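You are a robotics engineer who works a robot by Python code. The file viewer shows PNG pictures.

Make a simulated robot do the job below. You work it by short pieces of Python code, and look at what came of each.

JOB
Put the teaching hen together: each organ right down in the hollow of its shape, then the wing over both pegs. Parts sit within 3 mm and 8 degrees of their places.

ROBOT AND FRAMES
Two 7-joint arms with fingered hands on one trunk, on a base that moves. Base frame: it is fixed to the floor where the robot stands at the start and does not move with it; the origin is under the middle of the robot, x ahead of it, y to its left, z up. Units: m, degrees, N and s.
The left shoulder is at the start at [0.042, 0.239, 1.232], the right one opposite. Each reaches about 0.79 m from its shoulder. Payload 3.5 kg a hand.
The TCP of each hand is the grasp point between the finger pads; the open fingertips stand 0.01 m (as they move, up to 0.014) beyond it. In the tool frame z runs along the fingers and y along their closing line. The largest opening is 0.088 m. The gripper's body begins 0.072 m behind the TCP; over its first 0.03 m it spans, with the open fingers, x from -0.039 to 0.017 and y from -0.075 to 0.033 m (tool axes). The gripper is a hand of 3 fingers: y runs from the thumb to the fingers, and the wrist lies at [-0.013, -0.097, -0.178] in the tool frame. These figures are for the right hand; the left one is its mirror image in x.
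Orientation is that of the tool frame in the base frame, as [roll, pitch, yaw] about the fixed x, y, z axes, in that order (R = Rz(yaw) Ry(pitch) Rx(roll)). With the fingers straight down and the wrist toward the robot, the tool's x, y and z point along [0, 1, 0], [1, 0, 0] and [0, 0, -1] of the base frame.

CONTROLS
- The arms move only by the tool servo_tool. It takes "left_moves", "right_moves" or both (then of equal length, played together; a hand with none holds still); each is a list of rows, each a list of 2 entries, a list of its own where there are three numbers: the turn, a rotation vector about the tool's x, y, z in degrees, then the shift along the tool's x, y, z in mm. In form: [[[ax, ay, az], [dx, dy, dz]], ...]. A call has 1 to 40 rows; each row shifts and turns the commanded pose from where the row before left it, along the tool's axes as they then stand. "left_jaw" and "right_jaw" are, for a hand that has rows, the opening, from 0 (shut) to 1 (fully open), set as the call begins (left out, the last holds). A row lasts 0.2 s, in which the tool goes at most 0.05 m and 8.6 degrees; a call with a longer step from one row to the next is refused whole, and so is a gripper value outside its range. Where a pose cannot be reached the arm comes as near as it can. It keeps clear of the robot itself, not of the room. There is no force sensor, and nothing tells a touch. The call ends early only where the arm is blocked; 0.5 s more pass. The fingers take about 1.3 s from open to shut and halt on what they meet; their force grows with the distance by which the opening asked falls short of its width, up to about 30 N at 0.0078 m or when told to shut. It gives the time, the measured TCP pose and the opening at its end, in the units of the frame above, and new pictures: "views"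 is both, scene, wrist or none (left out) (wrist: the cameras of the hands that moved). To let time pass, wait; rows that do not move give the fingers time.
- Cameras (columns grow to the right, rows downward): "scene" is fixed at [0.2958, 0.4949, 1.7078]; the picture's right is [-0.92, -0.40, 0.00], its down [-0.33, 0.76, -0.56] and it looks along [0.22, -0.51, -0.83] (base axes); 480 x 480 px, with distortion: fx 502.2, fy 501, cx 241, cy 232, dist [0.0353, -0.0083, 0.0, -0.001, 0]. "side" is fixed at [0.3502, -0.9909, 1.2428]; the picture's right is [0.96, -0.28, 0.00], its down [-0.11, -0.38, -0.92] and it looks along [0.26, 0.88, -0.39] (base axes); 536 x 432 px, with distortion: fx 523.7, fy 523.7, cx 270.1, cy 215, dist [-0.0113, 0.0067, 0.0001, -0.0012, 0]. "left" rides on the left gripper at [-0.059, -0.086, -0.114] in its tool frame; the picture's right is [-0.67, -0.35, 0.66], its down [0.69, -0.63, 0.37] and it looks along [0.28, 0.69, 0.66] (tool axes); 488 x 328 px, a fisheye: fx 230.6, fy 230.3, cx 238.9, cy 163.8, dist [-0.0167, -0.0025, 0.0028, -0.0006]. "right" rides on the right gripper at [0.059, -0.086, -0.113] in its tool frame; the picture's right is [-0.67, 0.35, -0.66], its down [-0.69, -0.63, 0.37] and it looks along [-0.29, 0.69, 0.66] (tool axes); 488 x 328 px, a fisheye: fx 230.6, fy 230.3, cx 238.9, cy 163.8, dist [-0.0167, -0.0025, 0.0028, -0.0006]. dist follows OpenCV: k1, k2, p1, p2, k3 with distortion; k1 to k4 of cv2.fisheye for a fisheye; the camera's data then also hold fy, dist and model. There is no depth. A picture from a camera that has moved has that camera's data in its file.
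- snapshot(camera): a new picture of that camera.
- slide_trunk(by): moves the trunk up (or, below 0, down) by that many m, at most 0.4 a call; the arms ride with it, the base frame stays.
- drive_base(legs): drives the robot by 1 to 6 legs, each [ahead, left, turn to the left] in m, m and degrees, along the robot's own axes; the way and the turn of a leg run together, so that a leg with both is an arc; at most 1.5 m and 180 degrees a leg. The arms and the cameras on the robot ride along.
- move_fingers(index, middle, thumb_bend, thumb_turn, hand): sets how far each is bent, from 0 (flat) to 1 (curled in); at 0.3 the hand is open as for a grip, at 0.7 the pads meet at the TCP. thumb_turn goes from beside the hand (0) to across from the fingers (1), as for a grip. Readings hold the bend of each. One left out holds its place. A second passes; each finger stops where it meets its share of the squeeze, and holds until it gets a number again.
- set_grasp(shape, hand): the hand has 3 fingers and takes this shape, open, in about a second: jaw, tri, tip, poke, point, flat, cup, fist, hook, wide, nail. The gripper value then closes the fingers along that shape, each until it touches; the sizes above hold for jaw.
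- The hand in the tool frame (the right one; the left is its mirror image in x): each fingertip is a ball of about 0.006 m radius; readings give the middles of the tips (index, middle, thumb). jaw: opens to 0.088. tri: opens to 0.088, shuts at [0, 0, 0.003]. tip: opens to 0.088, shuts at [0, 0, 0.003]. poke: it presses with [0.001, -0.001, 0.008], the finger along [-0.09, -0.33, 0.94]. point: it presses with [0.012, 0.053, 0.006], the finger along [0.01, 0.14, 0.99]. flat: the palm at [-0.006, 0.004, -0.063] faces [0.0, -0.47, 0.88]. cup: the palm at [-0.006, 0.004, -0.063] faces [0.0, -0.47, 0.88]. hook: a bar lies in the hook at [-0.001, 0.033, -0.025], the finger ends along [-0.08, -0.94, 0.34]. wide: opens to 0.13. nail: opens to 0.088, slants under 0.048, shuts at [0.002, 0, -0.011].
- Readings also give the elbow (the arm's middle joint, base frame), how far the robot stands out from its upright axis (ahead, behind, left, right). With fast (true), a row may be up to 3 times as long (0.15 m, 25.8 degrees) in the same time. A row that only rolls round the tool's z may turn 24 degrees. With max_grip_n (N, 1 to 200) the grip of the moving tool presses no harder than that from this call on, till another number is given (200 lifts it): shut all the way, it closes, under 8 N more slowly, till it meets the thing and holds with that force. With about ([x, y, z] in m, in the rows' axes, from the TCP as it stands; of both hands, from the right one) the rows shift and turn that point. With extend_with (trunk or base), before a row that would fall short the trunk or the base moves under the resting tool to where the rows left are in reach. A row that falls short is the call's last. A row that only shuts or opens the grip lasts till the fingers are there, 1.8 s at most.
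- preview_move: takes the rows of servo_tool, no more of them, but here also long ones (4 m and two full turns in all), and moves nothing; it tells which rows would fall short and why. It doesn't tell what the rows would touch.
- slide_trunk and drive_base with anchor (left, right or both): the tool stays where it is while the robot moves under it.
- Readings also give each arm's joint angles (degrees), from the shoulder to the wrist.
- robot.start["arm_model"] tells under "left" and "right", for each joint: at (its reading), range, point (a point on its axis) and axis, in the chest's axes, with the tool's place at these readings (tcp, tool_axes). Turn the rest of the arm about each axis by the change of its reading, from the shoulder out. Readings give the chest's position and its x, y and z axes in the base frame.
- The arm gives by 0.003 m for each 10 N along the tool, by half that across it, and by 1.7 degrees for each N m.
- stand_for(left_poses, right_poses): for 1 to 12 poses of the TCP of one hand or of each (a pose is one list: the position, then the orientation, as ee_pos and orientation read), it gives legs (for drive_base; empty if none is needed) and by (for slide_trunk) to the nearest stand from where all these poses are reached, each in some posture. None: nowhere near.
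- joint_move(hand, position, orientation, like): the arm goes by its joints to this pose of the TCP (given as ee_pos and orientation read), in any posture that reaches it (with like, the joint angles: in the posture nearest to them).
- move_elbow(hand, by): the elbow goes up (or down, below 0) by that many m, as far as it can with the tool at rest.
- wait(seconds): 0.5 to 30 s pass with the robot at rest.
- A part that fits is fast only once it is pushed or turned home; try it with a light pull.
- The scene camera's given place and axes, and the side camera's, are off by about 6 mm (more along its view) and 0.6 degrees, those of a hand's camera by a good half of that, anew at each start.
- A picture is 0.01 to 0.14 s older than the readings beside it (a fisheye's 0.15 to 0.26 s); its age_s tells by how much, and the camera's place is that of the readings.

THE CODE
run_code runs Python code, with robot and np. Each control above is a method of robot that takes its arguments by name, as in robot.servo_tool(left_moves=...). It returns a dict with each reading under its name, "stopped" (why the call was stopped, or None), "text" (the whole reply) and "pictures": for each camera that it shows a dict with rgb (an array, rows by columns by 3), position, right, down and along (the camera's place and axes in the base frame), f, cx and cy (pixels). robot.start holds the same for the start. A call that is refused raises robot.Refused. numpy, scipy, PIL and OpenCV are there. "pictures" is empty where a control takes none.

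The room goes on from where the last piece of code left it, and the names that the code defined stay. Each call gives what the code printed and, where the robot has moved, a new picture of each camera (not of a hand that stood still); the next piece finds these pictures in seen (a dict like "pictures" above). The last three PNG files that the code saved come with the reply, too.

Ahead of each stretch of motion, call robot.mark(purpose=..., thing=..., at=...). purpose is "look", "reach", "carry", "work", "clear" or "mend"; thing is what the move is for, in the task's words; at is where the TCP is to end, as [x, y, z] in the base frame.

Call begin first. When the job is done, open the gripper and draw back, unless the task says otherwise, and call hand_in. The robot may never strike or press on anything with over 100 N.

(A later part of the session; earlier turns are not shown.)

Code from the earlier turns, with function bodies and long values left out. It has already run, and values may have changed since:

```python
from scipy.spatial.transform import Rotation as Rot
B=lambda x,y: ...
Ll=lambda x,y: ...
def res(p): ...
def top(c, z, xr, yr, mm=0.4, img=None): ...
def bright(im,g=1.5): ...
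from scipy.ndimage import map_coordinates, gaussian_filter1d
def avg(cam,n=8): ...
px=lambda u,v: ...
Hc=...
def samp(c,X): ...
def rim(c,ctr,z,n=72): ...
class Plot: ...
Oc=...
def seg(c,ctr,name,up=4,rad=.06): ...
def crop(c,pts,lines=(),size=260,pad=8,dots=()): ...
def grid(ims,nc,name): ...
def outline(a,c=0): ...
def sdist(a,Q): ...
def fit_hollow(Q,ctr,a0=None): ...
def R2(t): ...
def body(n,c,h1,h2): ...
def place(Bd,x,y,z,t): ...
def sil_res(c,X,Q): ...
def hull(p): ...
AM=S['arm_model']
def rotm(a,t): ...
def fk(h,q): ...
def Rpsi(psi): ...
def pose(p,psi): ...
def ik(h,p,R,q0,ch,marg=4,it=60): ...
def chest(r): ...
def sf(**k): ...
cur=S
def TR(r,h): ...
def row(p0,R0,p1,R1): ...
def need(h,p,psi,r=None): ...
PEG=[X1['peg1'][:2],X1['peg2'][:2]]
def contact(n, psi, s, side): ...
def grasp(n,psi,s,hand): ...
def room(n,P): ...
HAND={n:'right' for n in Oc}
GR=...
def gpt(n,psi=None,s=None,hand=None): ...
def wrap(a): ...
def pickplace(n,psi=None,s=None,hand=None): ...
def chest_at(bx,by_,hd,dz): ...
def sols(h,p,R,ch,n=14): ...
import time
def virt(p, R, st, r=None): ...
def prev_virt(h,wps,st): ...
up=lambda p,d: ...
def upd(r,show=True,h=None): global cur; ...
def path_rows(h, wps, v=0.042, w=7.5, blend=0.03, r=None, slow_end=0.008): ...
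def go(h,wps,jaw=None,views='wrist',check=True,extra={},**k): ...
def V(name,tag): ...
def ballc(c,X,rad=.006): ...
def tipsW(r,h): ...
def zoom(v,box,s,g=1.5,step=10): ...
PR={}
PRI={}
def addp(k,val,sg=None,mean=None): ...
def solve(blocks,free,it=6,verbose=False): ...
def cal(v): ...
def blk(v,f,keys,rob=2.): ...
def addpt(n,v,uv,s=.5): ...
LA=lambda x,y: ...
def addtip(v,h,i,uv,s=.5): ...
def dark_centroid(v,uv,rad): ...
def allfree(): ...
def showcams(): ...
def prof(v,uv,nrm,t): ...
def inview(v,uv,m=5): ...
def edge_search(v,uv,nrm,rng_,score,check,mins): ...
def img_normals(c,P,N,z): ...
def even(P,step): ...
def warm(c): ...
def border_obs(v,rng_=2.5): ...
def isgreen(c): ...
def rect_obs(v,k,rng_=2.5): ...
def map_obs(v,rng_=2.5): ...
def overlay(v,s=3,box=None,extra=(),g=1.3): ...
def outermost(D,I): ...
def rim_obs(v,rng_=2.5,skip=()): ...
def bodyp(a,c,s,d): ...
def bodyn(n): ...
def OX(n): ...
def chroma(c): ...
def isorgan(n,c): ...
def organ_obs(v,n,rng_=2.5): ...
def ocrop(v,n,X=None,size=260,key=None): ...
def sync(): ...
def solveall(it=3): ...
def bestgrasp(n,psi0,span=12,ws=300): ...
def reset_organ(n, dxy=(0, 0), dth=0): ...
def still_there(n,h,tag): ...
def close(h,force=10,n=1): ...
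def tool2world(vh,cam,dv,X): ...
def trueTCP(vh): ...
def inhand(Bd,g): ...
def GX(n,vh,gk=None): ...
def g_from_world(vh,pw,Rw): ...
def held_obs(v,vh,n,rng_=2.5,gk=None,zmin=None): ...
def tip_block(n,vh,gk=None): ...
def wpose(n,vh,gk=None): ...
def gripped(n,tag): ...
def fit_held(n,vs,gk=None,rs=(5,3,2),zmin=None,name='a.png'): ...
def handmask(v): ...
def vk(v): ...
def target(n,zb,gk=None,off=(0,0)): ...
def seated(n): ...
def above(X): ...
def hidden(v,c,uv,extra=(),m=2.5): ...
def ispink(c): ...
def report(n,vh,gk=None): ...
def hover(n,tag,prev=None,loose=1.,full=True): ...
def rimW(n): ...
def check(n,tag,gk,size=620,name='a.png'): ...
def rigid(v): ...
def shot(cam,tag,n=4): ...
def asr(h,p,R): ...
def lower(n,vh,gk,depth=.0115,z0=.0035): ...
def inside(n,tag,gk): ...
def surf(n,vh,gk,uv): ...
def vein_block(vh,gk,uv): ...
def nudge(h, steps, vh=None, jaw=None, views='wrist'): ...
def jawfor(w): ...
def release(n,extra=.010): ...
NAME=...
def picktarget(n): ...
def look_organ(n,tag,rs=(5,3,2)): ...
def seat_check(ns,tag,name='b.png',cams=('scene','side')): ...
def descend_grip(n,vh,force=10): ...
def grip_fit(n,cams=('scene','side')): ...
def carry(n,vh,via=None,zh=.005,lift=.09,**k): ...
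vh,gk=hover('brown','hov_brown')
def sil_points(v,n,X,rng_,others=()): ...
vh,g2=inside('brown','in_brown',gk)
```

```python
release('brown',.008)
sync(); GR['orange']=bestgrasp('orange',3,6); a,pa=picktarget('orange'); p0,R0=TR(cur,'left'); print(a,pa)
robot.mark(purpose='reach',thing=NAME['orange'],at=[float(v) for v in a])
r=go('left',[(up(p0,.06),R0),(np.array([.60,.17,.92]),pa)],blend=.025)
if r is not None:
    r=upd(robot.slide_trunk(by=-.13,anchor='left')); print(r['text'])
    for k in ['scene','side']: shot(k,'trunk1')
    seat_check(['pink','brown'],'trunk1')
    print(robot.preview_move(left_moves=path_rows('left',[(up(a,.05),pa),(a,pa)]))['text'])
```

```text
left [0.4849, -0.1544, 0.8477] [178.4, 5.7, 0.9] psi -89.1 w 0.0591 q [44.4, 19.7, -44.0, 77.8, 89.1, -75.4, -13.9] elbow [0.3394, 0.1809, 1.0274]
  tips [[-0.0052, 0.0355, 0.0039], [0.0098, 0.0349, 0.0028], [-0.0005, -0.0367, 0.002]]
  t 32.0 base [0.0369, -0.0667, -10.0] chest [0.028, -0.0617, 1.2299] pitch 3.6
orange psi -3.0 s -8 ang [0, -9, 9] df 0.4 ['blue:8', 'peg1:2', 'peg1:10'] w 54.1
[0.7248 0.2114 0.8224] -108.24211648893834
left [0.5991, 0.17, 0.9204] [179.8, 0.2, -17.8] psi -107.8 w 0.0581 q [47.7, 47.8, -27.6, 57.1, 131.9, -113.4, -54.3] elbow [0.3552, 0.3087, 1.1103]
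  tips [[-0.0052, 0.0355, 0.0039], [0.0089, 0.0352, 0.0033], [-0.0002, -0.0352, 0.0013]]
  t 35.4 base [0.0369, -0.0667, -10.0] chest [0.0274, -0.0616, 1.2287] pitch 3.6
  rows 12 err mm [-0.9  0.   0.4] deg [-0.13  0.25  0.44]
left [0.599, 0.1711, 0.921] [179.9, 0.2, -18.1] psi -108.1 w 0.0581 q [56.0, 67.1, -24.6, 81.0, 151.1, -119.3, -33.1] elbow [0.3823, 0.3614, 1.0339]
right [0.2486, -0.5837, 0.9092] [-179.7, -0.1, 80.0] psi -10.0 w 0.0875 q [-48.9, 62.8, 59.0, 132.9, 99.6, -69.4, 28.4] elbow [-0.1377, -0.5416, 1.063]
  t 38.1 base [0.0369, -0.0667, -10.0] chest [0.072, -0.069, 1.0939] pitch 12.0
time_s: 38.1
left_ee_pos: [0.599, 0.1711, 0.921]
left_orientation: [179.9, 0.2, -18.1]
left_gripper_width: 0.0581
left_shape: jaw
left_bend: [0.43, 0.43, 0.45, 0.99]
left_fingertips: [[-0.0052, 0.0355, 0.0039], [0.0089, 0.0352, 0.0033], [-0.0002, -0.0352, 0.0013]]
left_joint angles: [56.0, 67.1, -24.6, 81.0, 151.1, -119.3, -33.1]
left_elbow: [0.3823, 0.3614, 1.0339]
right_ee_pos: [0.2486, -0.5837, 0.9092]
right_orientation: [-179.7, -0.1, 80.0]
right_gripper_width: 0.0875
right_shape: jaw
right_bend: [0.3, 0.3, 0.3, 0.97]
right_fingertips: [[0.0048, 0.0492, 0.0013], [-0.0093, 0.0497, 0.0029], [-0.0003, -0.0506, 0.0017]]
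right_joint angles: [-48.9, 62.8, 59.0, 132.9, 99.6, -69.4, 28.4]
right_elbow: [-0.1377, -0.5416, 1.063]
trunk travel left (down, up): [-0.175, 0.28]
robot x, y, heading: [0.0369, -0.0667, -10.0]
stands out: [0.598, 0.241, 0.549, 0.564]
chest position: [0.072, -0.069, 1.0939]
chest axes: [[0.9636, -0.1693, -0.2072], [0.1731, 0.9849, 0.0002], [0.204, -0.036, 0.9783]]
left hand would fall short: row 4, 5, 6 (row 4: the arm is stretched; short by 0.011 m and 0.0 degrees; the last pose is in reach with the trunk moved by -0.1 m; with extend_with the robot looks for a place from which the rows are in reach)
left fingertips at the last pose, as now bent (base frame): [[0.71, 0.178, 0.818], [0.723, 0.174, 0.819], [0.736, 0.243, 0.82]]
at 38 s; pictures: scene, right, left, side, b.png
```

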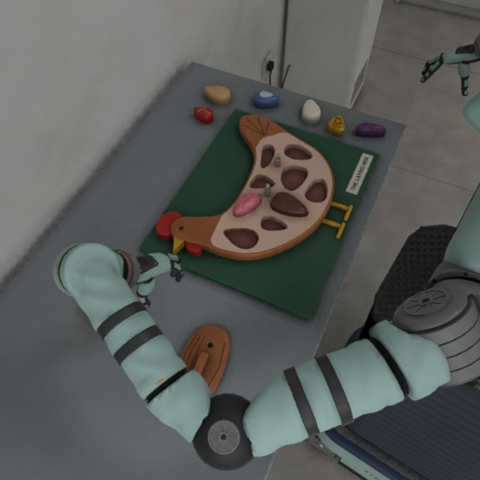

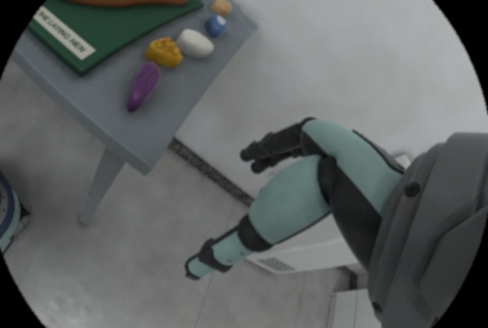

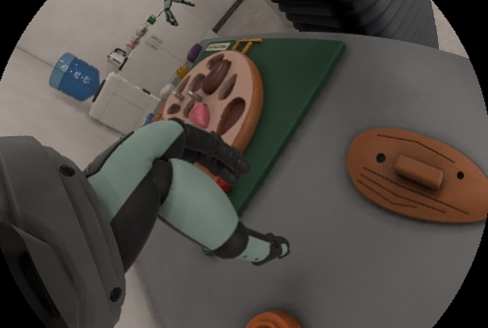

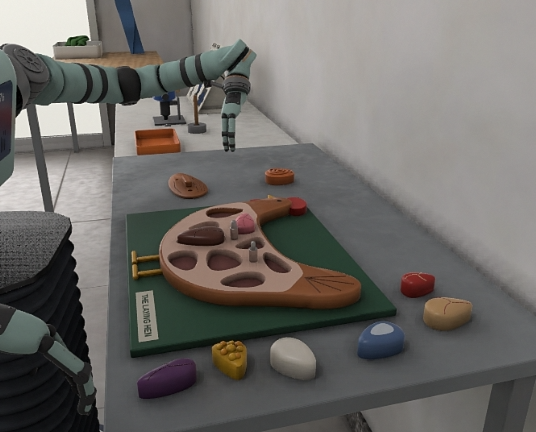

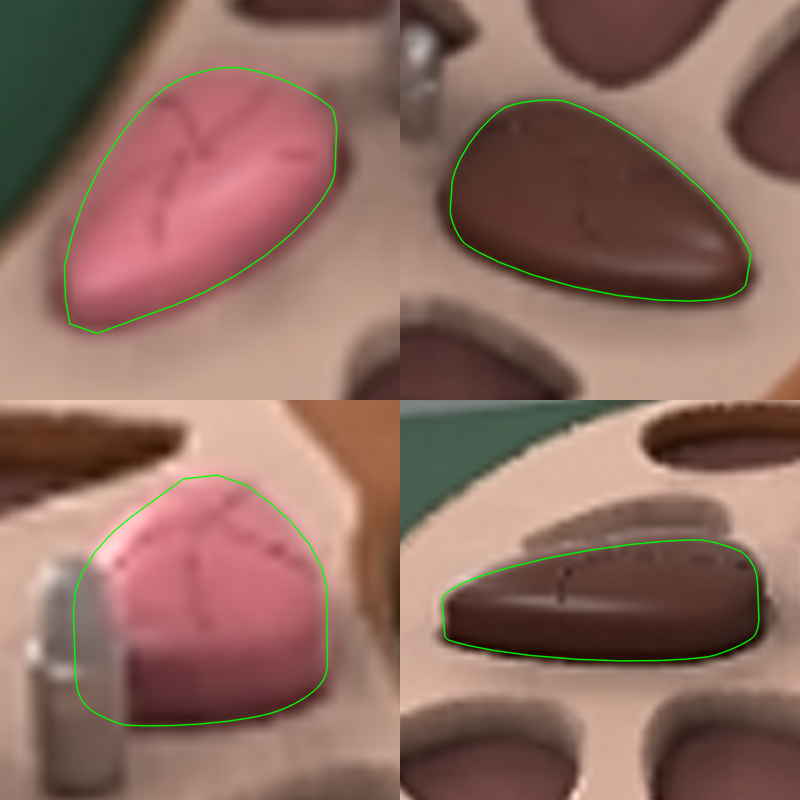

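```python
for k in ['left','right']: shot(k,'trunk1')
def pegroom(n,psi,s,hand=None):
    y=np.array([np.cos(np.radians(psi)),np.sin(np.radians(psi))]); g=grasp(n,psi,s,hand or HAND[n]); out=[]
    for c,sd_,L in zip(g,(-1,1,1),(.018,.03,.03)):
        P=Hc[n]+c[0]+np.linspace(0,L,16)[:,None]*y*sd_; out.append(min(np.linalg.norm(P-p,axis=1).min() for p in PEG)-.013)
    return round(min(out)*1000,1)
for psi in (0,5,10,15,20):
    for s in (-.008,-.005,-.002,.001,.004):
        g=grasp('orange',psi,s,'left')
        if pegroom('orange',psi,s)>1.5: print(psi,s,[round(c[1]) for c in g],'df %.1f'%((g[1][2]-g[2][2])*1000),'peg',pegroom('orange',psi,s))
GR['orange']=(10,-.001); a,pa=picktarget('orange'); print(a,pa)
print(robot.preview_move(left_moves=path_rows('left',[(up(a,.05),pa),(a,pa)]))['text'])
for n in Oc: print(n,GR[n],pegroom(n,*GR[n]))
```

```text
0 0.004 [9, 6, 21] df 3.3 peg 4.0
5 -0.002 [8, -2, 13] df 1.3 peg 2.1
5 0.001 [11, 1, 16] df 2.0 peg 5.1
5 0.004 [11, 4, 16] df 2.7 peg 8.1
10 -0.005 [10, -7, 8] df 0.1 peg 3.1
10 -0.002 [13, -4, 8] df 0.8 peg 6.1
10 0.001 [13, -1, 11] df 1.4 peg 9.1
10 0.004 [16, 2, 14] df 2.1 peg 12.1
15 -0.008 [9, -12, 3] df -1.1 peg 3.9
15 -0.005 [12, -9, 3] df -0.5 peg 6.9
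15 -0.002 [15, -6, 6] df 0.2 peg 9.9
15 0.001 [18, -3, 9] df 0.9 peg 12.9
15 0.004 [18, 0, 12] df 1.5 peg 15.9
20 -0.008 [11, -14, -2] df -1.7 peg 7.5
20 -0.005 [14, -11, 1] df -1.0 peg 10.4
20 -0.002 [17, -8, 4] df -0.4 peg 13.4
20 0.001 [20, -5, 7] df 0.3 peg 16.4
20 0.004 [23, -2, 10] df 0.9 peg 19.4
[0.7319 0.2101 0.8224] -95.24211648893834
left hand would fall short: row 5, 6 (row 5: the arm is stretched; short by 0.025 m and 1.0 degrees; the last pose is in reach with the trunk moved by -0.15 m; with extend_with the robot looks for a place from which the rows are in reach)
left fingertips at the last pose, as now bent (base frame): [[0.724, 0.174, 0.818], [0.738, 0.173, 0.819], [0.736, 0.244, 0.82]]
tan (97.0, 0.011000000000000024) 66.2
red (87.0, -0.0059999999999999915) 33.8
blue (-4.0, 0.009000000000000022) 45.0
white (-93.0, 0.006000000000000019) 10.8
yellow (-64.0, 0.004000000000000017) 2.0
purple (10.0, -0.00399999999999999) 14.7
orange (10, -0.001) 7.1
brown (-89.0, 0.011000000000000024) 26.6
pink (-14.0, -0.010999999999999996) 30.1
at 38 s; pictures: scene, side
```

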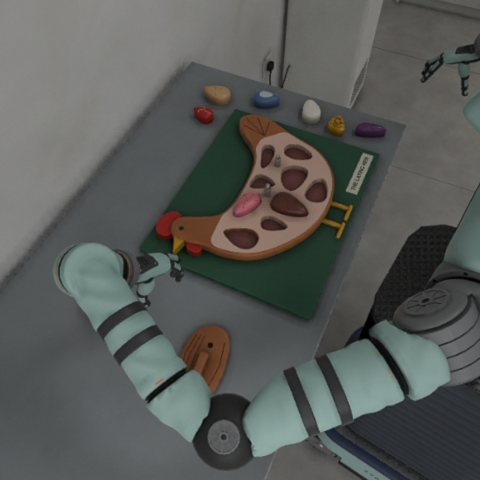

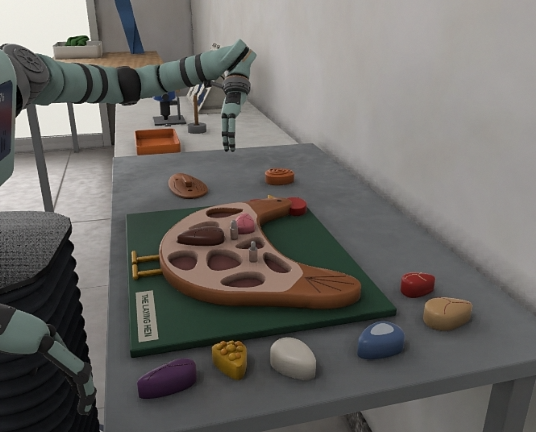

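```python
GR['orange']=(13,-.005); a,pa=picktarget('orange')
r=upd(robot.slide_trunk(by=-.075,anchor='both'))
print(robot.preview_move(left_moves=path_rows('left',[(up(a,.05),pa),(a,pa)]))['text'])
for s_ in sols('left',a,Rpsi(pa),chest(cur),20)[:12]: print(int(s_[0]),s_[1].round(),s_[2])
```

```text
left [0.599, 0.171, 0.9208] [179.9, 0.2, -18.2] psi -108.2 w 0.0581 q [64.9, 78.2, -22.5, 88.2, 163.2, -122.4, -23.9] elbow [0.3988, 0.3772, 1.0009]
right [0.2486, -0.5835, 0.909] [179.9, 0.1, 80.0] psi -10.0 w 0.0875 q [-54.4, 59.2, 82.7, 134.3, 118.6, -76.8, 27.4] elbow [-0.1289, -0.5273, 1.0214]
  t 39.8 base [0.0368, -0.0667, -10.0] chest [0.1032, -0.0727, 1.018] pitch 18.2
every row is in reach
left fingertips at the last pose, as now bent (base frame): [[0.722, 0.175, 0.818], [0.736, 0.175, 0.819], [0.73, 0.245, 0.82]]
44 [ 90.  69. -74.  46. -77. 100.  60.] [0.4579 0.3144 1.022 ]
44 [ 90.  69. -73.  46. -77. 100.  60.] [0.4579 0.3144 1.0215]
43 [  78.   63.  -38.   46. -109.  113.   59.] [0.4578 0.3096 0.9781]
43 [  75.   60.  -29.   46. -119.  118.   58.] [0.4588 0.3046 0.9662]
36 [  74.   58.  -22.   45. -127.  122.   56.] [0.4601 0.2995 0.9581]
33 [  74.   57.  -20.   45. -130.  124.   55.] [0.461  0.2971 0.9558]
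27 [ 109.   28.  119.   46.  -21. -137.  -78.] [0.5075 0.1473 1.0319]
25 [  75.   59.  -25.   45.  138. -120.  -41.] [0.4596 0.3017 0.9617]
22 [  73.   54.  -11.   45. -142.  129.   51.] [0.4628 0.2893 0.9457]
19 [  73.   53.   -9.   45. -144.  130.   51.] [0.4634 0.2872 0.9439]
18 [  77.   62.  -38.   46.  145. -114.  -46.] [0.4579 0.3094 0.9775]
15 [  79.   64.  -44.   46.  148. -111.  -48.] [0.4574 0.3119 0.9851]
at 40 s; pictures: scene, side
```

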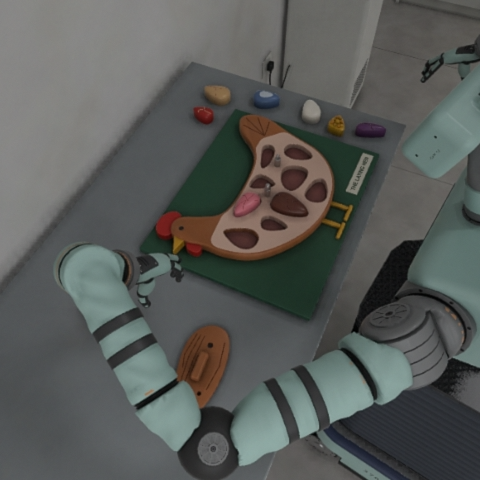

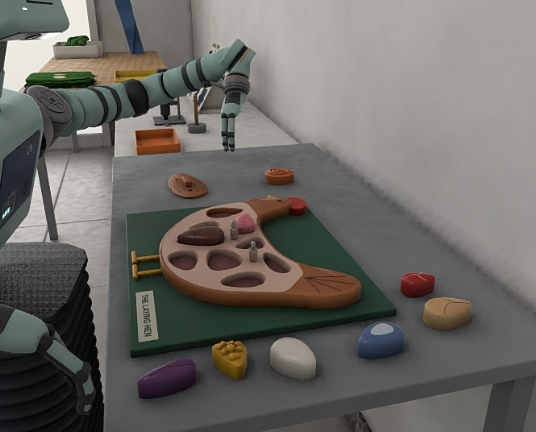

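```python
r=go('left',[(up(a,.07)+[-.02,0,0],pa),(up(a,.04),pa)],jaw=jawfor(.077),blend=.02,v=.035)
vh=look_organ('orange','preorange')
```

```text
left [0.7283, 0.2095, 0.8613] [179.8, -0.1, -2.4] psi -92.4 w 0.0751 q [78.7, 61.0, -27.0, 45.4, 143.5, -124.8, -36.4] elbow [0.461, 0.3021, 0.9839]
  tips [[-0.0055, 0.0441, 0.0037], [0.008, 0.0449, 0.0039], [-0.0007, -0.0444, 0.0024]]
  t 41.7 base [0.0369, -0.0667, -10.0] chest [0.1036, -0.0728, 1.018] pitch 18.2
  rows 7 err mm [ 0.3 -1.4 -1.1] deg [-0.2  -0.09 -0.16]
orange [0.7322 0.2102] -105.1 changed [-0.7 -0.6  0.1] view [-0.5  0.6 -1.3] [0.0219 0.0045] 91
at 42 s; pictures: scene, left, side, a.png
```

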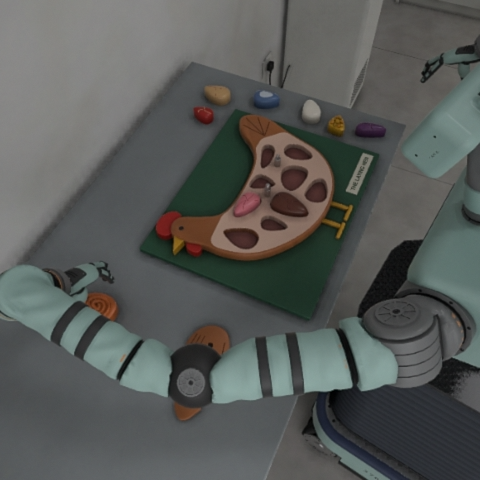

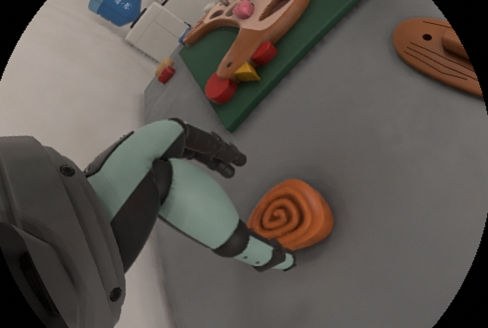

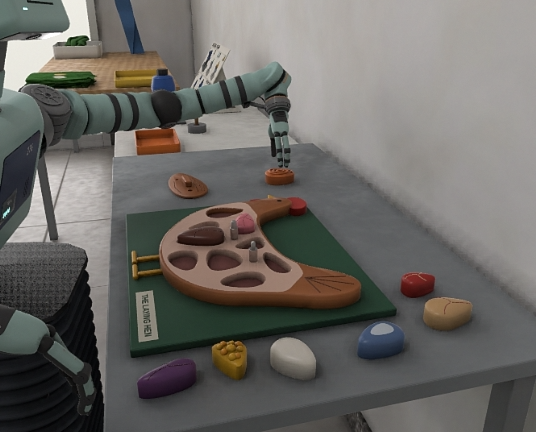

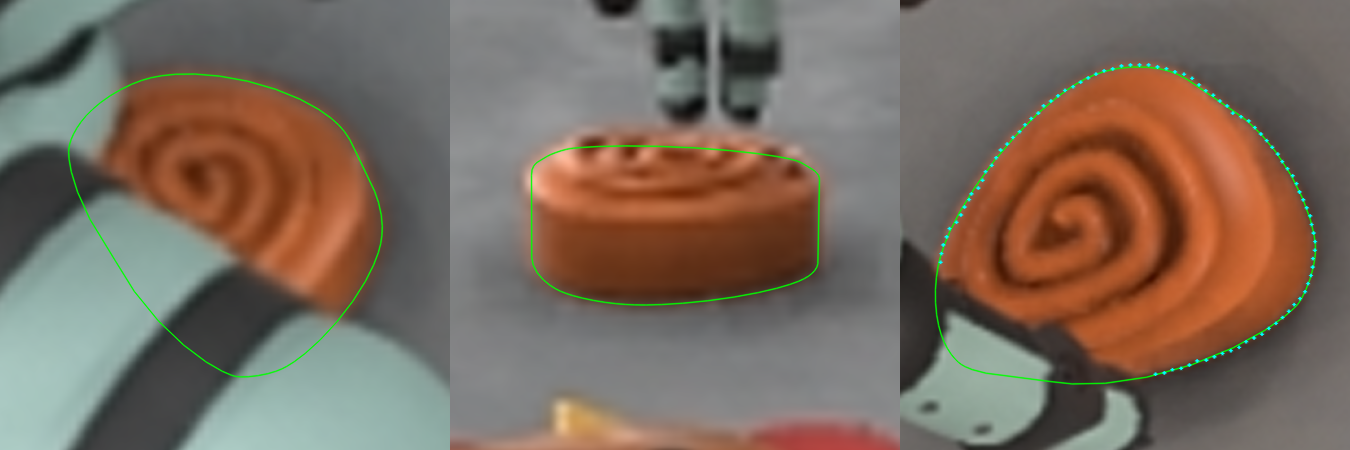

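```python
def close(h,force=16,n=3):
    r=robot.servo_tool(**{h+'_moves':[[[0,0,0],[0,0,0]]]*n,h+'_jaw':0.},max_grip_n=force); upd(r,h=h); return r
vh=descend_grip('orange',vh,16)
if vh is not None:
    pt,Rt=target('orange',PR['zt'][0]); psi=np.degrees(np.arctan2(Rt[1,1],Rt[0,1])); T=pt+np.array(cur['left_fingertips'])@Rt.T
    print(pt,psi,T,[((T[i,:2]-PEG[0])@Rt[:2,0]*1000).round(1) for i in range(2)])
```

```text
true TCP [0.729  0.2099 0.8622]
left [0.7262, 0.2103, 0.8209] [-179.5, 0.0, -1.5] psi -91.5 w 0.0751 q [73.5, 59.9, -25.5, 47.5, 138.7, -119.1, -40.5] elbow [0.4532, 0.3046, 0.9632]
  tips [[-0.0055, 0.0441, 0.0037], [0.008, 0.0449, 0.0039], [-0.0007, -0.0444, 0.0024]]
  t 42.8 base [0.0369, -0.0667, -10.0] chest [0.1035, -0.0727, 1.0179] pitch 18.2
  rows 4 err mm [-1.  -0.  -1.6] deg [ 0.5  -0.02  0.6 ]
in place? 80 points, median miss 1.54 px
left [0.7262, 0.2102, 0.8209] [-179.5, 0.0, -1.5] psi -91.5 w 0.0505 q [73.5, 59.9, -25.5, 47.5, 138.7, -119.1, -40.5] elbow [0.4532, 0.3046, 0.9632]
  tips [[-0.0059, 0.0315, 0.0042], [0.0093, 0.0321, 0.0027], [-0.0007, -0.0322, 0.0032]]
  t 45.0 base [0.0369, -0.0667, -10.0] chest [0.1036, -0.0728, 1.0179] pitch 18.2
in hand [ 2.6  1.1 20.6] [ -0.2  -0.2 -12.3] moved [-1.8 -0.2 -0.3] [ 0.2 -0.1  2.2] sd [0.17 0.3  0.32] [0.53 0.49 0.93] tips [-1.2 -0.3] view [-0.2  0.5 -0.9] [-0.04  0.12 -0.07]
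[ 0.495  -0.2383  0.8591] 12.321961933585474 [[ 0.527  -0.2373  0.8548]
 [ 0.5244 -0.2224  0.8564]
 [ 0.4637 -0.2458  0.856 ]] [np.float64(18.0), np.float64(33.2)]
at 45 s; pictures: scene, left, side, a.png
```

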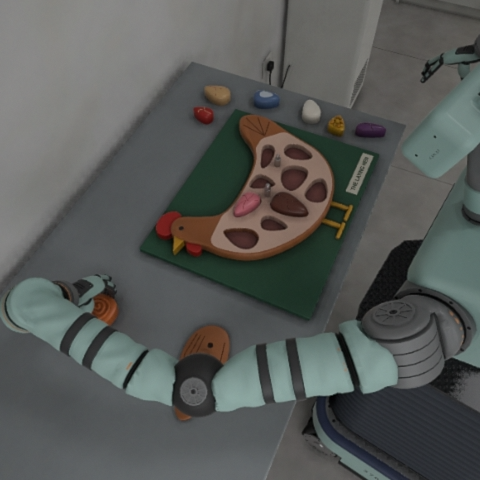

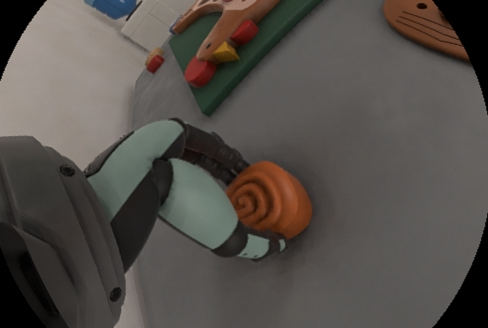

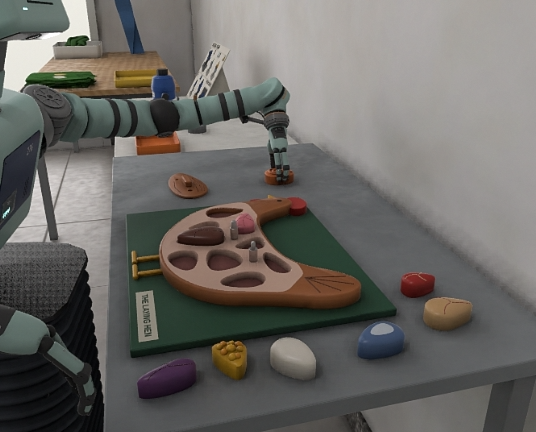

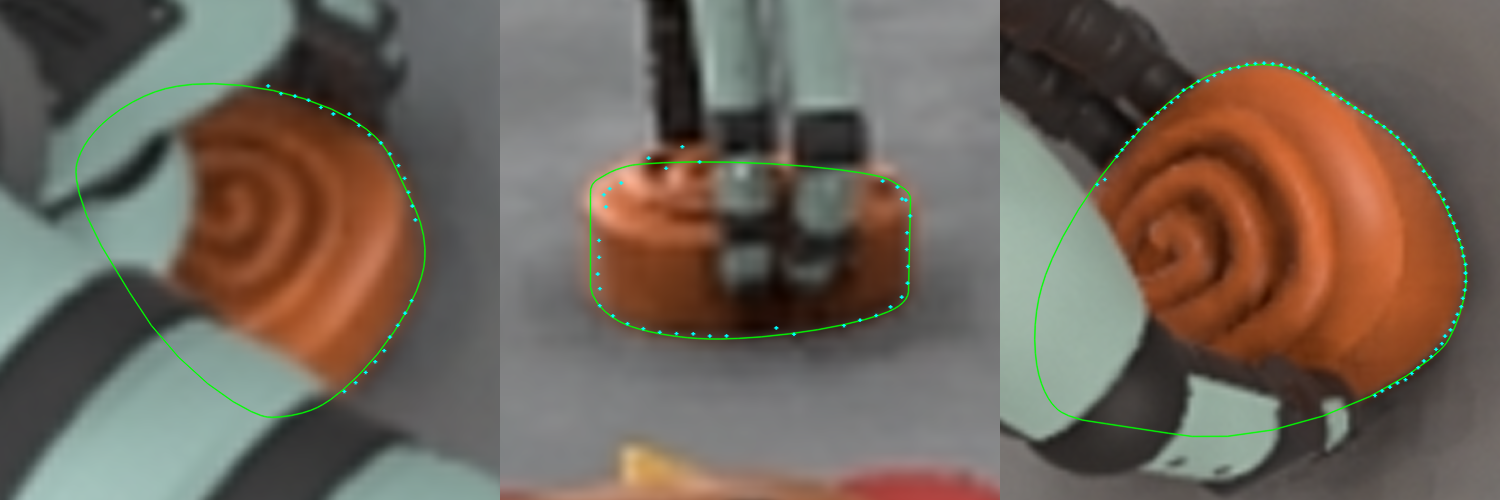

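```python
def chest_at(bx,by_,hd,dz):
    d=-dz; th=3.6+53.2*d+88*d*d if d>0 else 3.6; Rz=Rot.from_euler('z',hd,degrees=True).as_matrix(); s_=np.sin(np.radians(th))
    return np.array([bx,by_,0])+Rz@np.array([-.0095+.31*(s_-.0628),.004,1.2298-d-.03*d*1.2]), Rz@Rot.from_euler('y',th,degrees=True).as_matrix()
print(chest_at(.0369,-.0667,-10,-.205)[0],cur['chest position'])
for n in ['purple','yellow','white','blue','tan','red']: GR[n]=bestgrasp(n,GR[n][0],8); print('   peg',pegroom(n,*GR[n]))
def table(st,items,n_=12):
    ch=chest_at(*st); print(st)
    for h,nm,p,psi in items:
        ss=[s for s in sols(h,p,Rpsi(psi),ch,n_) if s[2][2]>.9]
        neg=[s for s in ss if s[1][5]<0]; pos=[s for s in ss if s[1][5]>0]
        print(' ',nm,round(psi),*[(int(s[0]),s[1].round().astype(int).tolist(),round(s[2][2],2).item()) for s in neg[:1]+pos[:1]])
def its(n,psi=None,s=None): return [('right',n+k,p,ps) for k,(p,ps) in zip((' pick',' place'),pickplace(n,psi,s))]
near=sum([its(n) for n in['purple','yellow','white','blue']],[])+[('left','orange place',pt,12.3)]
for st in [(.04,-.2,10,0),(.04,-.2,10,-.08)]: table(st,near)
for st in [(.04,-.2,10,-.25)]: table(st,its('tan')+its('red')+its('red',-87,.011))
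```

```text
[ 0.1044 -0.0745  1.0174] [0.1036, -0.0728, 1.0179]
purple psi 10.0 s -6 ang [1, 5, -4] df -0.2 ['white:16', 'peg1:43', 'peg1:51'] w 29.2
   peg 16.8
yellow psi -66.0 s 4 ang [0, 24, -24] df 0.7 ['peg2:9', 'purple:14', 'purple:10'] w 37.9
   peg 3.2
white psi -93.0 s 7 ang [0, 9, -9] df 0.3 ['orange:15', 'purple:53', 'orange:63'] w 44.7
   peg 10.0
blue psi 0.0 s 10 ang [0, 6, -6] df 0.3 ['brown:55', 'orange:11', 'orange:6'] w 44.8
   peg 41.5
tan psi 103.0 s 10 ang [1, 14, -16] df 0.5 ['red:20', 'red:61', 'red:67'] w 47.9
   peg 67.5
red psi 89.0 s -7 ang [-1, 16, -14] df -1.5 ['brown:5', 'tan:18', 'tan:8'] w 34.9
   peg 31.9
(0.04, -0.2, 10, 0)
  purple pick 104 (32, [-2, 30, 12, 104, 117, -131, -41], 0.97) (40, [0, 65, -20, 104, -106, 80, 73], 1.09)
  purple place 10 (46, [26, 24, -26, 97, 37, -88, 61], 0.98) (4, [23, -19, 17, 96, 140, 85, 144], 0.96)
  yellow pick 22 (27, [-9, 28, 3, 116, 54, -78, 18], 0.96) (4, [71, 79, -122, 118, 160, 39, -76], 1.24)
  yellow place -66 (10, [44, -13, -12, 60, 14, -134, 148], 1.02) (18, [52, 3, -42, 60, 125, 145, -121], 1.04)
  white pick 28 (44, [4, 37, -1, 100, 65, -72, 8], 0.99) (22, [32, 77, -63, 101, -142, 28, -150], 1.16)
  white place -93 (6, [32, -17, 7, 79, 6, -149, 158], 0.98) (4, [32, -12, 0, 79, 62, 160, -150], 0.98)
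  blue pick -79 (22, [69, 38, -92, 45, 89, -91, 150], 1.14) (24, [53, 1, 42, 44, 92, 93, -128], 1.05)
  blue place 0 (28, [23, 22, -50, 116, 34, -117, 107], 0.97) (16, [38, 32, -66, 116, 148, 117, -132], 1.02)
  orange place 12 (23, [89, 1, -105, 75, 72, -81, 137], 1.19) (11, [90, 1, -106, 75, -153, 80, -88], 1.19)
(0.04, -0.2, 10, -0.08)
  purple pick 104 (25, [-5, 51, 11, 119, 128, -115, -36], 0.96) (25, [-6, 80, -8, 119, -93, 75, 80], 1.08)
  purple place 10 (31, [37, 37, -30, 113, 55, -105, 81], 0.94) (4, [89, 61, -101, 114, -160, 67, -102], 1.17)
  yellow pick 22 (11, [-8, 52, 2, 132, 63, -79, 41], 0.96) (6, [-5, 77, -13, 132, -157, 58, -153], 1.07)
  yellow place -66 (4, [46, -18, -6, 79, 19, -159, 151], 0.93) (11, [93, 26, -93, 81, -152, 126, -73], 1.13)
  white pick 28 (28, [5, 43, 8, 115, 74, -87, 21], 0.92) (6, [47, -16, 71, 118, 126, 137, 54], 0.91)
  white place -93 (4, [75, 43, -76, 98, 142, -160, -116], 1.08) (34, [103, 41, -113, 98, -120, 109, -38], 1.2)
  blue pick -79 (20, [54, -2, 38, 71, -20, -113, 100], 0.94) (22, [48, 31, -16, 71, 126, 141, -139], 0.96)
  blue place 0 (4, [38, 27, -51, 131, 123, 150, -168], 0.91)
  orange place 12 (10, [47, -12, -44, 89, 33, -129, 104], 0.92) (9, [102, 9, -97, 90, -154, 94, -93], 1.15)
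(0.04, -0.2, 10, -0.25)
  tan pick 96 (20, [96, 52, -19, 22, 132, -136, -42], 0.97) (20, [99, 56, -48, 23, -117, 126, 42], 0.98)
  tan place 103 (47, [95, 32, -45, 97, 116, -94, 15], 0.91) (27, [106, 41, -63, 97, -101, 75, 144], 0.98)
  red pick -103 (26, [112, 4, 81, 36, -57, -131, 139], 0.96) (20, [119, 38, -104, 36, -143, 140, -104], 1.02)
  red place 89 (25, [132, 58, -96, 118, 116, -42, 17], 1.1) (4, [99, 50, -55, 118, -115, 79, 168], 0.96)
  red pick 81 (4, [108, 67, -86, 56, 160, -82, -43], 1.01) (53, [101, 66, -72, 55, -78, 87, 92], 0.99)
  red place -87 (10, [133, 21, -90, 84, -131, 154, -61], 1.08)
at 45 s; pictures: none, as the robot has not moved
```

```python
def margin(h,p,psi,ch,n_=6,br=-1,zmin=.92):
    rg=np.array(AM[h]['range']); best=(-1,None,None); R=Rpsi(psi)
    for q3 in np.linspace(10,-105,n_):
        q0=np.array([30-q3*.5,30,q3,80,40,br*95,60.]) if br<0 else np.array([30-q3*.5,30,q3,80,-130,95,-60.])
        q,e=ik(h,p,R,q0,ch,it=30)
        if e<1e-3 and q[5]*br>0:
            el=ch[0]+ch[1]@fk(h,q)[2][3]; m=np.minimum(q-rg[:,0],rg[:,1]-q); m[1]-=10
            if el[2]>zmin and m.min()>best[0]: best=(m.min(),q,el)
    return best
t0=time.time(); print([x[1] for x in near])
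for y in (.08,-.02,-.12):
  for hd in (-10,5,20):
    for dz in (.05,-.04):
        ch=chest_at(.045,y,hd,dz); print((y,hd,dz),[int(margin(h,p,psi,ch,5)[0]) for h,nm,p,psi in near])
print(time.time()-t0)
```

```text
['purple pick', 'purple place', 'yellow pick', 'yellow place', 'white pick', 'white place', 'blue pick', 'blue place', 'orange place']
(0.08, -10, 0.05) [-1, 61, 49, 30, -1, 27, -1, 37, -1]
(0.08, -10, -0.04) [26, 60, 64, 29, 37, 21, -1, 21, -1]
(0.08, 5, 0.05) [10, 62, 58, 34, 21, 31, -1, 27, -1]
(0.08, 5, -0.04) [23, 47, 60, 21, 55, 13, -1, 11, -1]
(0.08, 20, 0.05) [31, 53, 43, 38, 38, 29, -1, 21, -1]
(0.08, 20, -0.04) [20, 38, 37, 9, 54, -1, 43, 5, -1]
(-0.02, -10, 0.05) [40, 54, 67, 22, 42, 15, -1, 36, -1]
(-0.02, -10, -0.04) [29, 53, 50, 16, 60, 9, -1, 19, 3]
(-0.02, 5, 0.05) [42, 55, 57, 23, 61, 21, -1, 26, -1]
(-0.02, 5, -0.04) [26, 39, 41, 15, 61, 5, 42, 9, -1]
(-0.02, 20, 0.05) [38, 44, 37, 27, 53, 23, 36, 17, -1]
(-0.02, 20, -0.04) [25, 29, 34, -1, 49, -1, 53, -1, -1]
(-0.12, -10, 0.05) [48, 43, 54, 2, 59, 6, -1, 40, 18]
(-0.12, -10, -0.04) [35, 53, 37, 6, 57, 0, -1, 25, 22]
(-0.12, 5, 0.05) [47, 54, 44, 16, 63, 9, -1, 30, 0]
(-0.12, 5, -0.04) [34, 38, 27, 7, 45, 0, 40, 14, 6]
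(-0.12, 20, 0.05) [44, 42, 37, 16, 53, 11, 43, 21, -1]
(-0.12, 20, -0.04) [34, 26, 22, 0, 38, -1, 41, 4, -1]
11.012278318405151
at 45 s; pictures: none, as the robot has not moved
```

```python
for dz in (0,-.04,-.08,-.12,-.16,-.205):
    m=margin('left',pt,12.3,chest_at(.037,-.067,-10,dz),10); m2=margin('left',up(pt,.06),12.3,chest_at(.037,-.067,-10,dz),10)
    print(dz,m,int(m2[0]))
    print('    ',prev_virt('left',[(np.array([.6,.1,.93]),-60),(up(pt,.06),12.3),(up(pt,-.01),12.3)],(.037,-.067,-10,dz)))
```

```text
0 (np.float64(10.583753161475286), array([  65.1349,   -2.4162,  -71.1853,   62.5528,   55.5154, -108.9729,  134.7504]), array([0.3504, 0.0331, 1.0834])) 13
     every row is in reach
-0.04 (np.float64(13.450239641707615), array([  68.0445,    0.4502,  -67.0012,   72.1703,   62.1277, -121.6807,  140.6031]), array([0.3717, 0.0395, 1.0459])) 15
     every row is in reach
-0.08 (np.float64(15.226967410371962), array([  71.7467,    2.227 ,  -62.9553,   79.9294,   71.1795, -135.1974,  148.2788]), array([0.392 , 0.0395, 1.0104])) 14
     every row is in reach
-0.12 (np.float64(11.628269786256652), array([  77.5754,    3.9633,  -60.3669,   86.2564,   85.567 , -149.9293,  160.3717]), array([0.4157, 0.0352, 0.983 ])) 4
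     every row is in reach
-0.16 (np.float64(4.0), array([ 101.4685,   13.1385,  -75.6178,   91.7472,  104.0765, -135.8759,  168.    ]), array([0.4645, 0.0328, 1.0484])) 4
     every row is in reach
-0.205 (np.float64(4.0), array([ 121.8854,   18.1048,  -84.3046,   96.1228,  114.6728, -123.8992,  168.    ]), array([0.4768, 0.0247, 1.0898])) 4
     every row is in reach
at 45 s; pictures: scene, side
```

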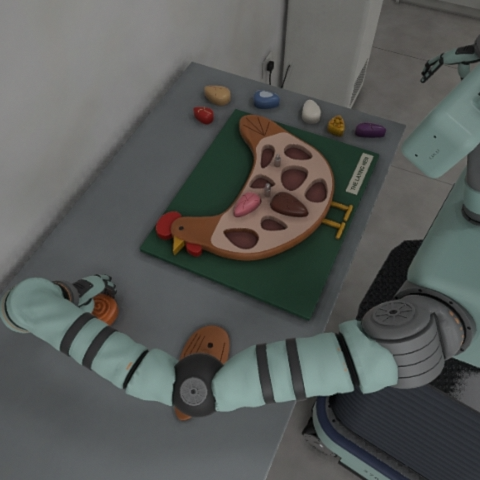

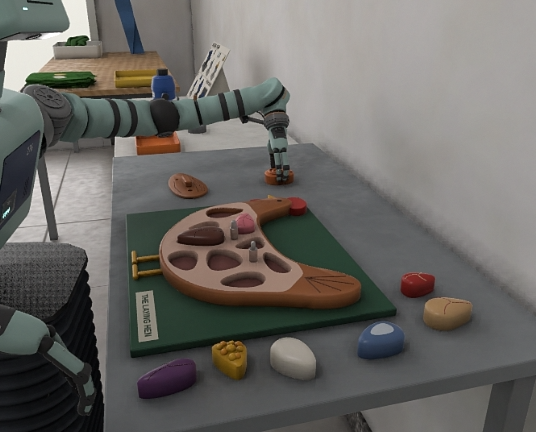

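```python
robot.mark(purpose='carry',thing=NAME['orange'],at=[float(v) for v in target('orange',PR['zt'][0]-.011)[0]])
st=asr('left',*trueTCP(vh)); p0,R0=TR(st,'left')
r=go('left',[(up(p0,.07)+[-.01,0,0],R0),(np.array([.66,.04,.925]),-60)],r=st,blend=.025,views=None)
if r is not None:
    r=upd(robot.slide_trunk(by=.165,anchor='left'))
    pt,Rt=target('orange',PR['zt'][0]+.006)
    r=go('left',[(up(pt,.06)+[.01,.02,0],8),(up(pt,.035),Rt),(pt,Rt)],blend=.02)
    if r is not None:
        vh,gk=hover('orange','hov_orange'); check('orange','hov_orange',gk,name='c.png')
```

```text
left [0.659, 0.0394, 0.9261] [-180.0, 0.0, 29.8] psi -60.2 w 0.049 q [76.6, 68.1, -32.3, 98.8, 117.2, -90.8, 21.8] elbow [0.4412, 0.3307, 0.9961]
  tips [[-0.0046, 0.0318, 0.0038], [0.0106, 0.0322, 0.0042], [0.0008, -0.0307, 0.0016]]
  t 47.6 base [0.0369, -0.0667, -10.0] chest [0.1034, -0.073, 1.0179] pitch 18.2
  rows 8 err mm [-1.  -0.6  1.1] deg [ 0.   0.  -0.2]
left [0.6575, 0.0395, 0.9245] [-180.0, 0.0, 29.8] psi -60.2 w 0.0488 q [54.1, 46.9, -38.5, 76.2, 98.2, -72.8, -3.9] elbow [0.3797, 0.2939, 1.0873]
right [0.2483, -0.5841, 1.0714] [-179.8, -0.2, 79.9] psi -10.1 w 0.0875 q [-55.9, 75.5, 66.5, 127.5, 108.1, -72.1, 33.7] elbow [-0.1328, -0.5626, 1.2123]
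  t 50.8 base [0.0369, -0.0667, -10.0] chest [0.0363, -0.0624, 1.1975] pitch 5.2
left [0.4957, -0.2366, 0.866] [-179.6, -0.4, 102.4] psi 12.4 w 0.0482 q [63.5, -1.3, -61.8, 71.9, 57.0, -123.4, 136.6] elbow [0.3592, 0.0395, 1.0411]
  tips [[-0.0046, 0.0318, 0.0038], [0.0106, 0.0322, 0.0042], [-0.0002, -0.0309, 0.0014]]
  t 53.7 base [0.0369, -0.0667, -10.0] chest [0.0373, -0.0636, 1.1979] pitch 5.2
  rows 13 err mm [0.7 1.7 0.9] deg [0.12 0.27 0.08]
in hand [ 2.6  2.5 22.8] [ -2.2   0.6 -10.2] moved [0.1 1.4 2.2] [-2.   0.9  2.1] sd [0.17 0.19 0.22] [0.69 0.52 0.76] tips [-1.8 -0.3] view [-1.5 -1.2 -2. ] [-0.31  0.25  0.15]
orange off mm [2.3 1.3] bottom over top mm 6.8..9.5 rot [ 1.4 -2.   2.2] gap -1.4..4.6
scene [-3.4 -1.9  2.9] [-0.58  0.37 -0.31]
side [ 2.2 -1.1 -2.6] [ 0.09 -0.31 -0.08]
right [ 1.2  1.1 -3. ] [-0.12 -0.14  0.15]
left [-4.3  1.3 -0.5] [ 0.26  0.2  -0.24]
at 54 s; pictures: scene, right, left, side, a.png, b.png, c.png
```

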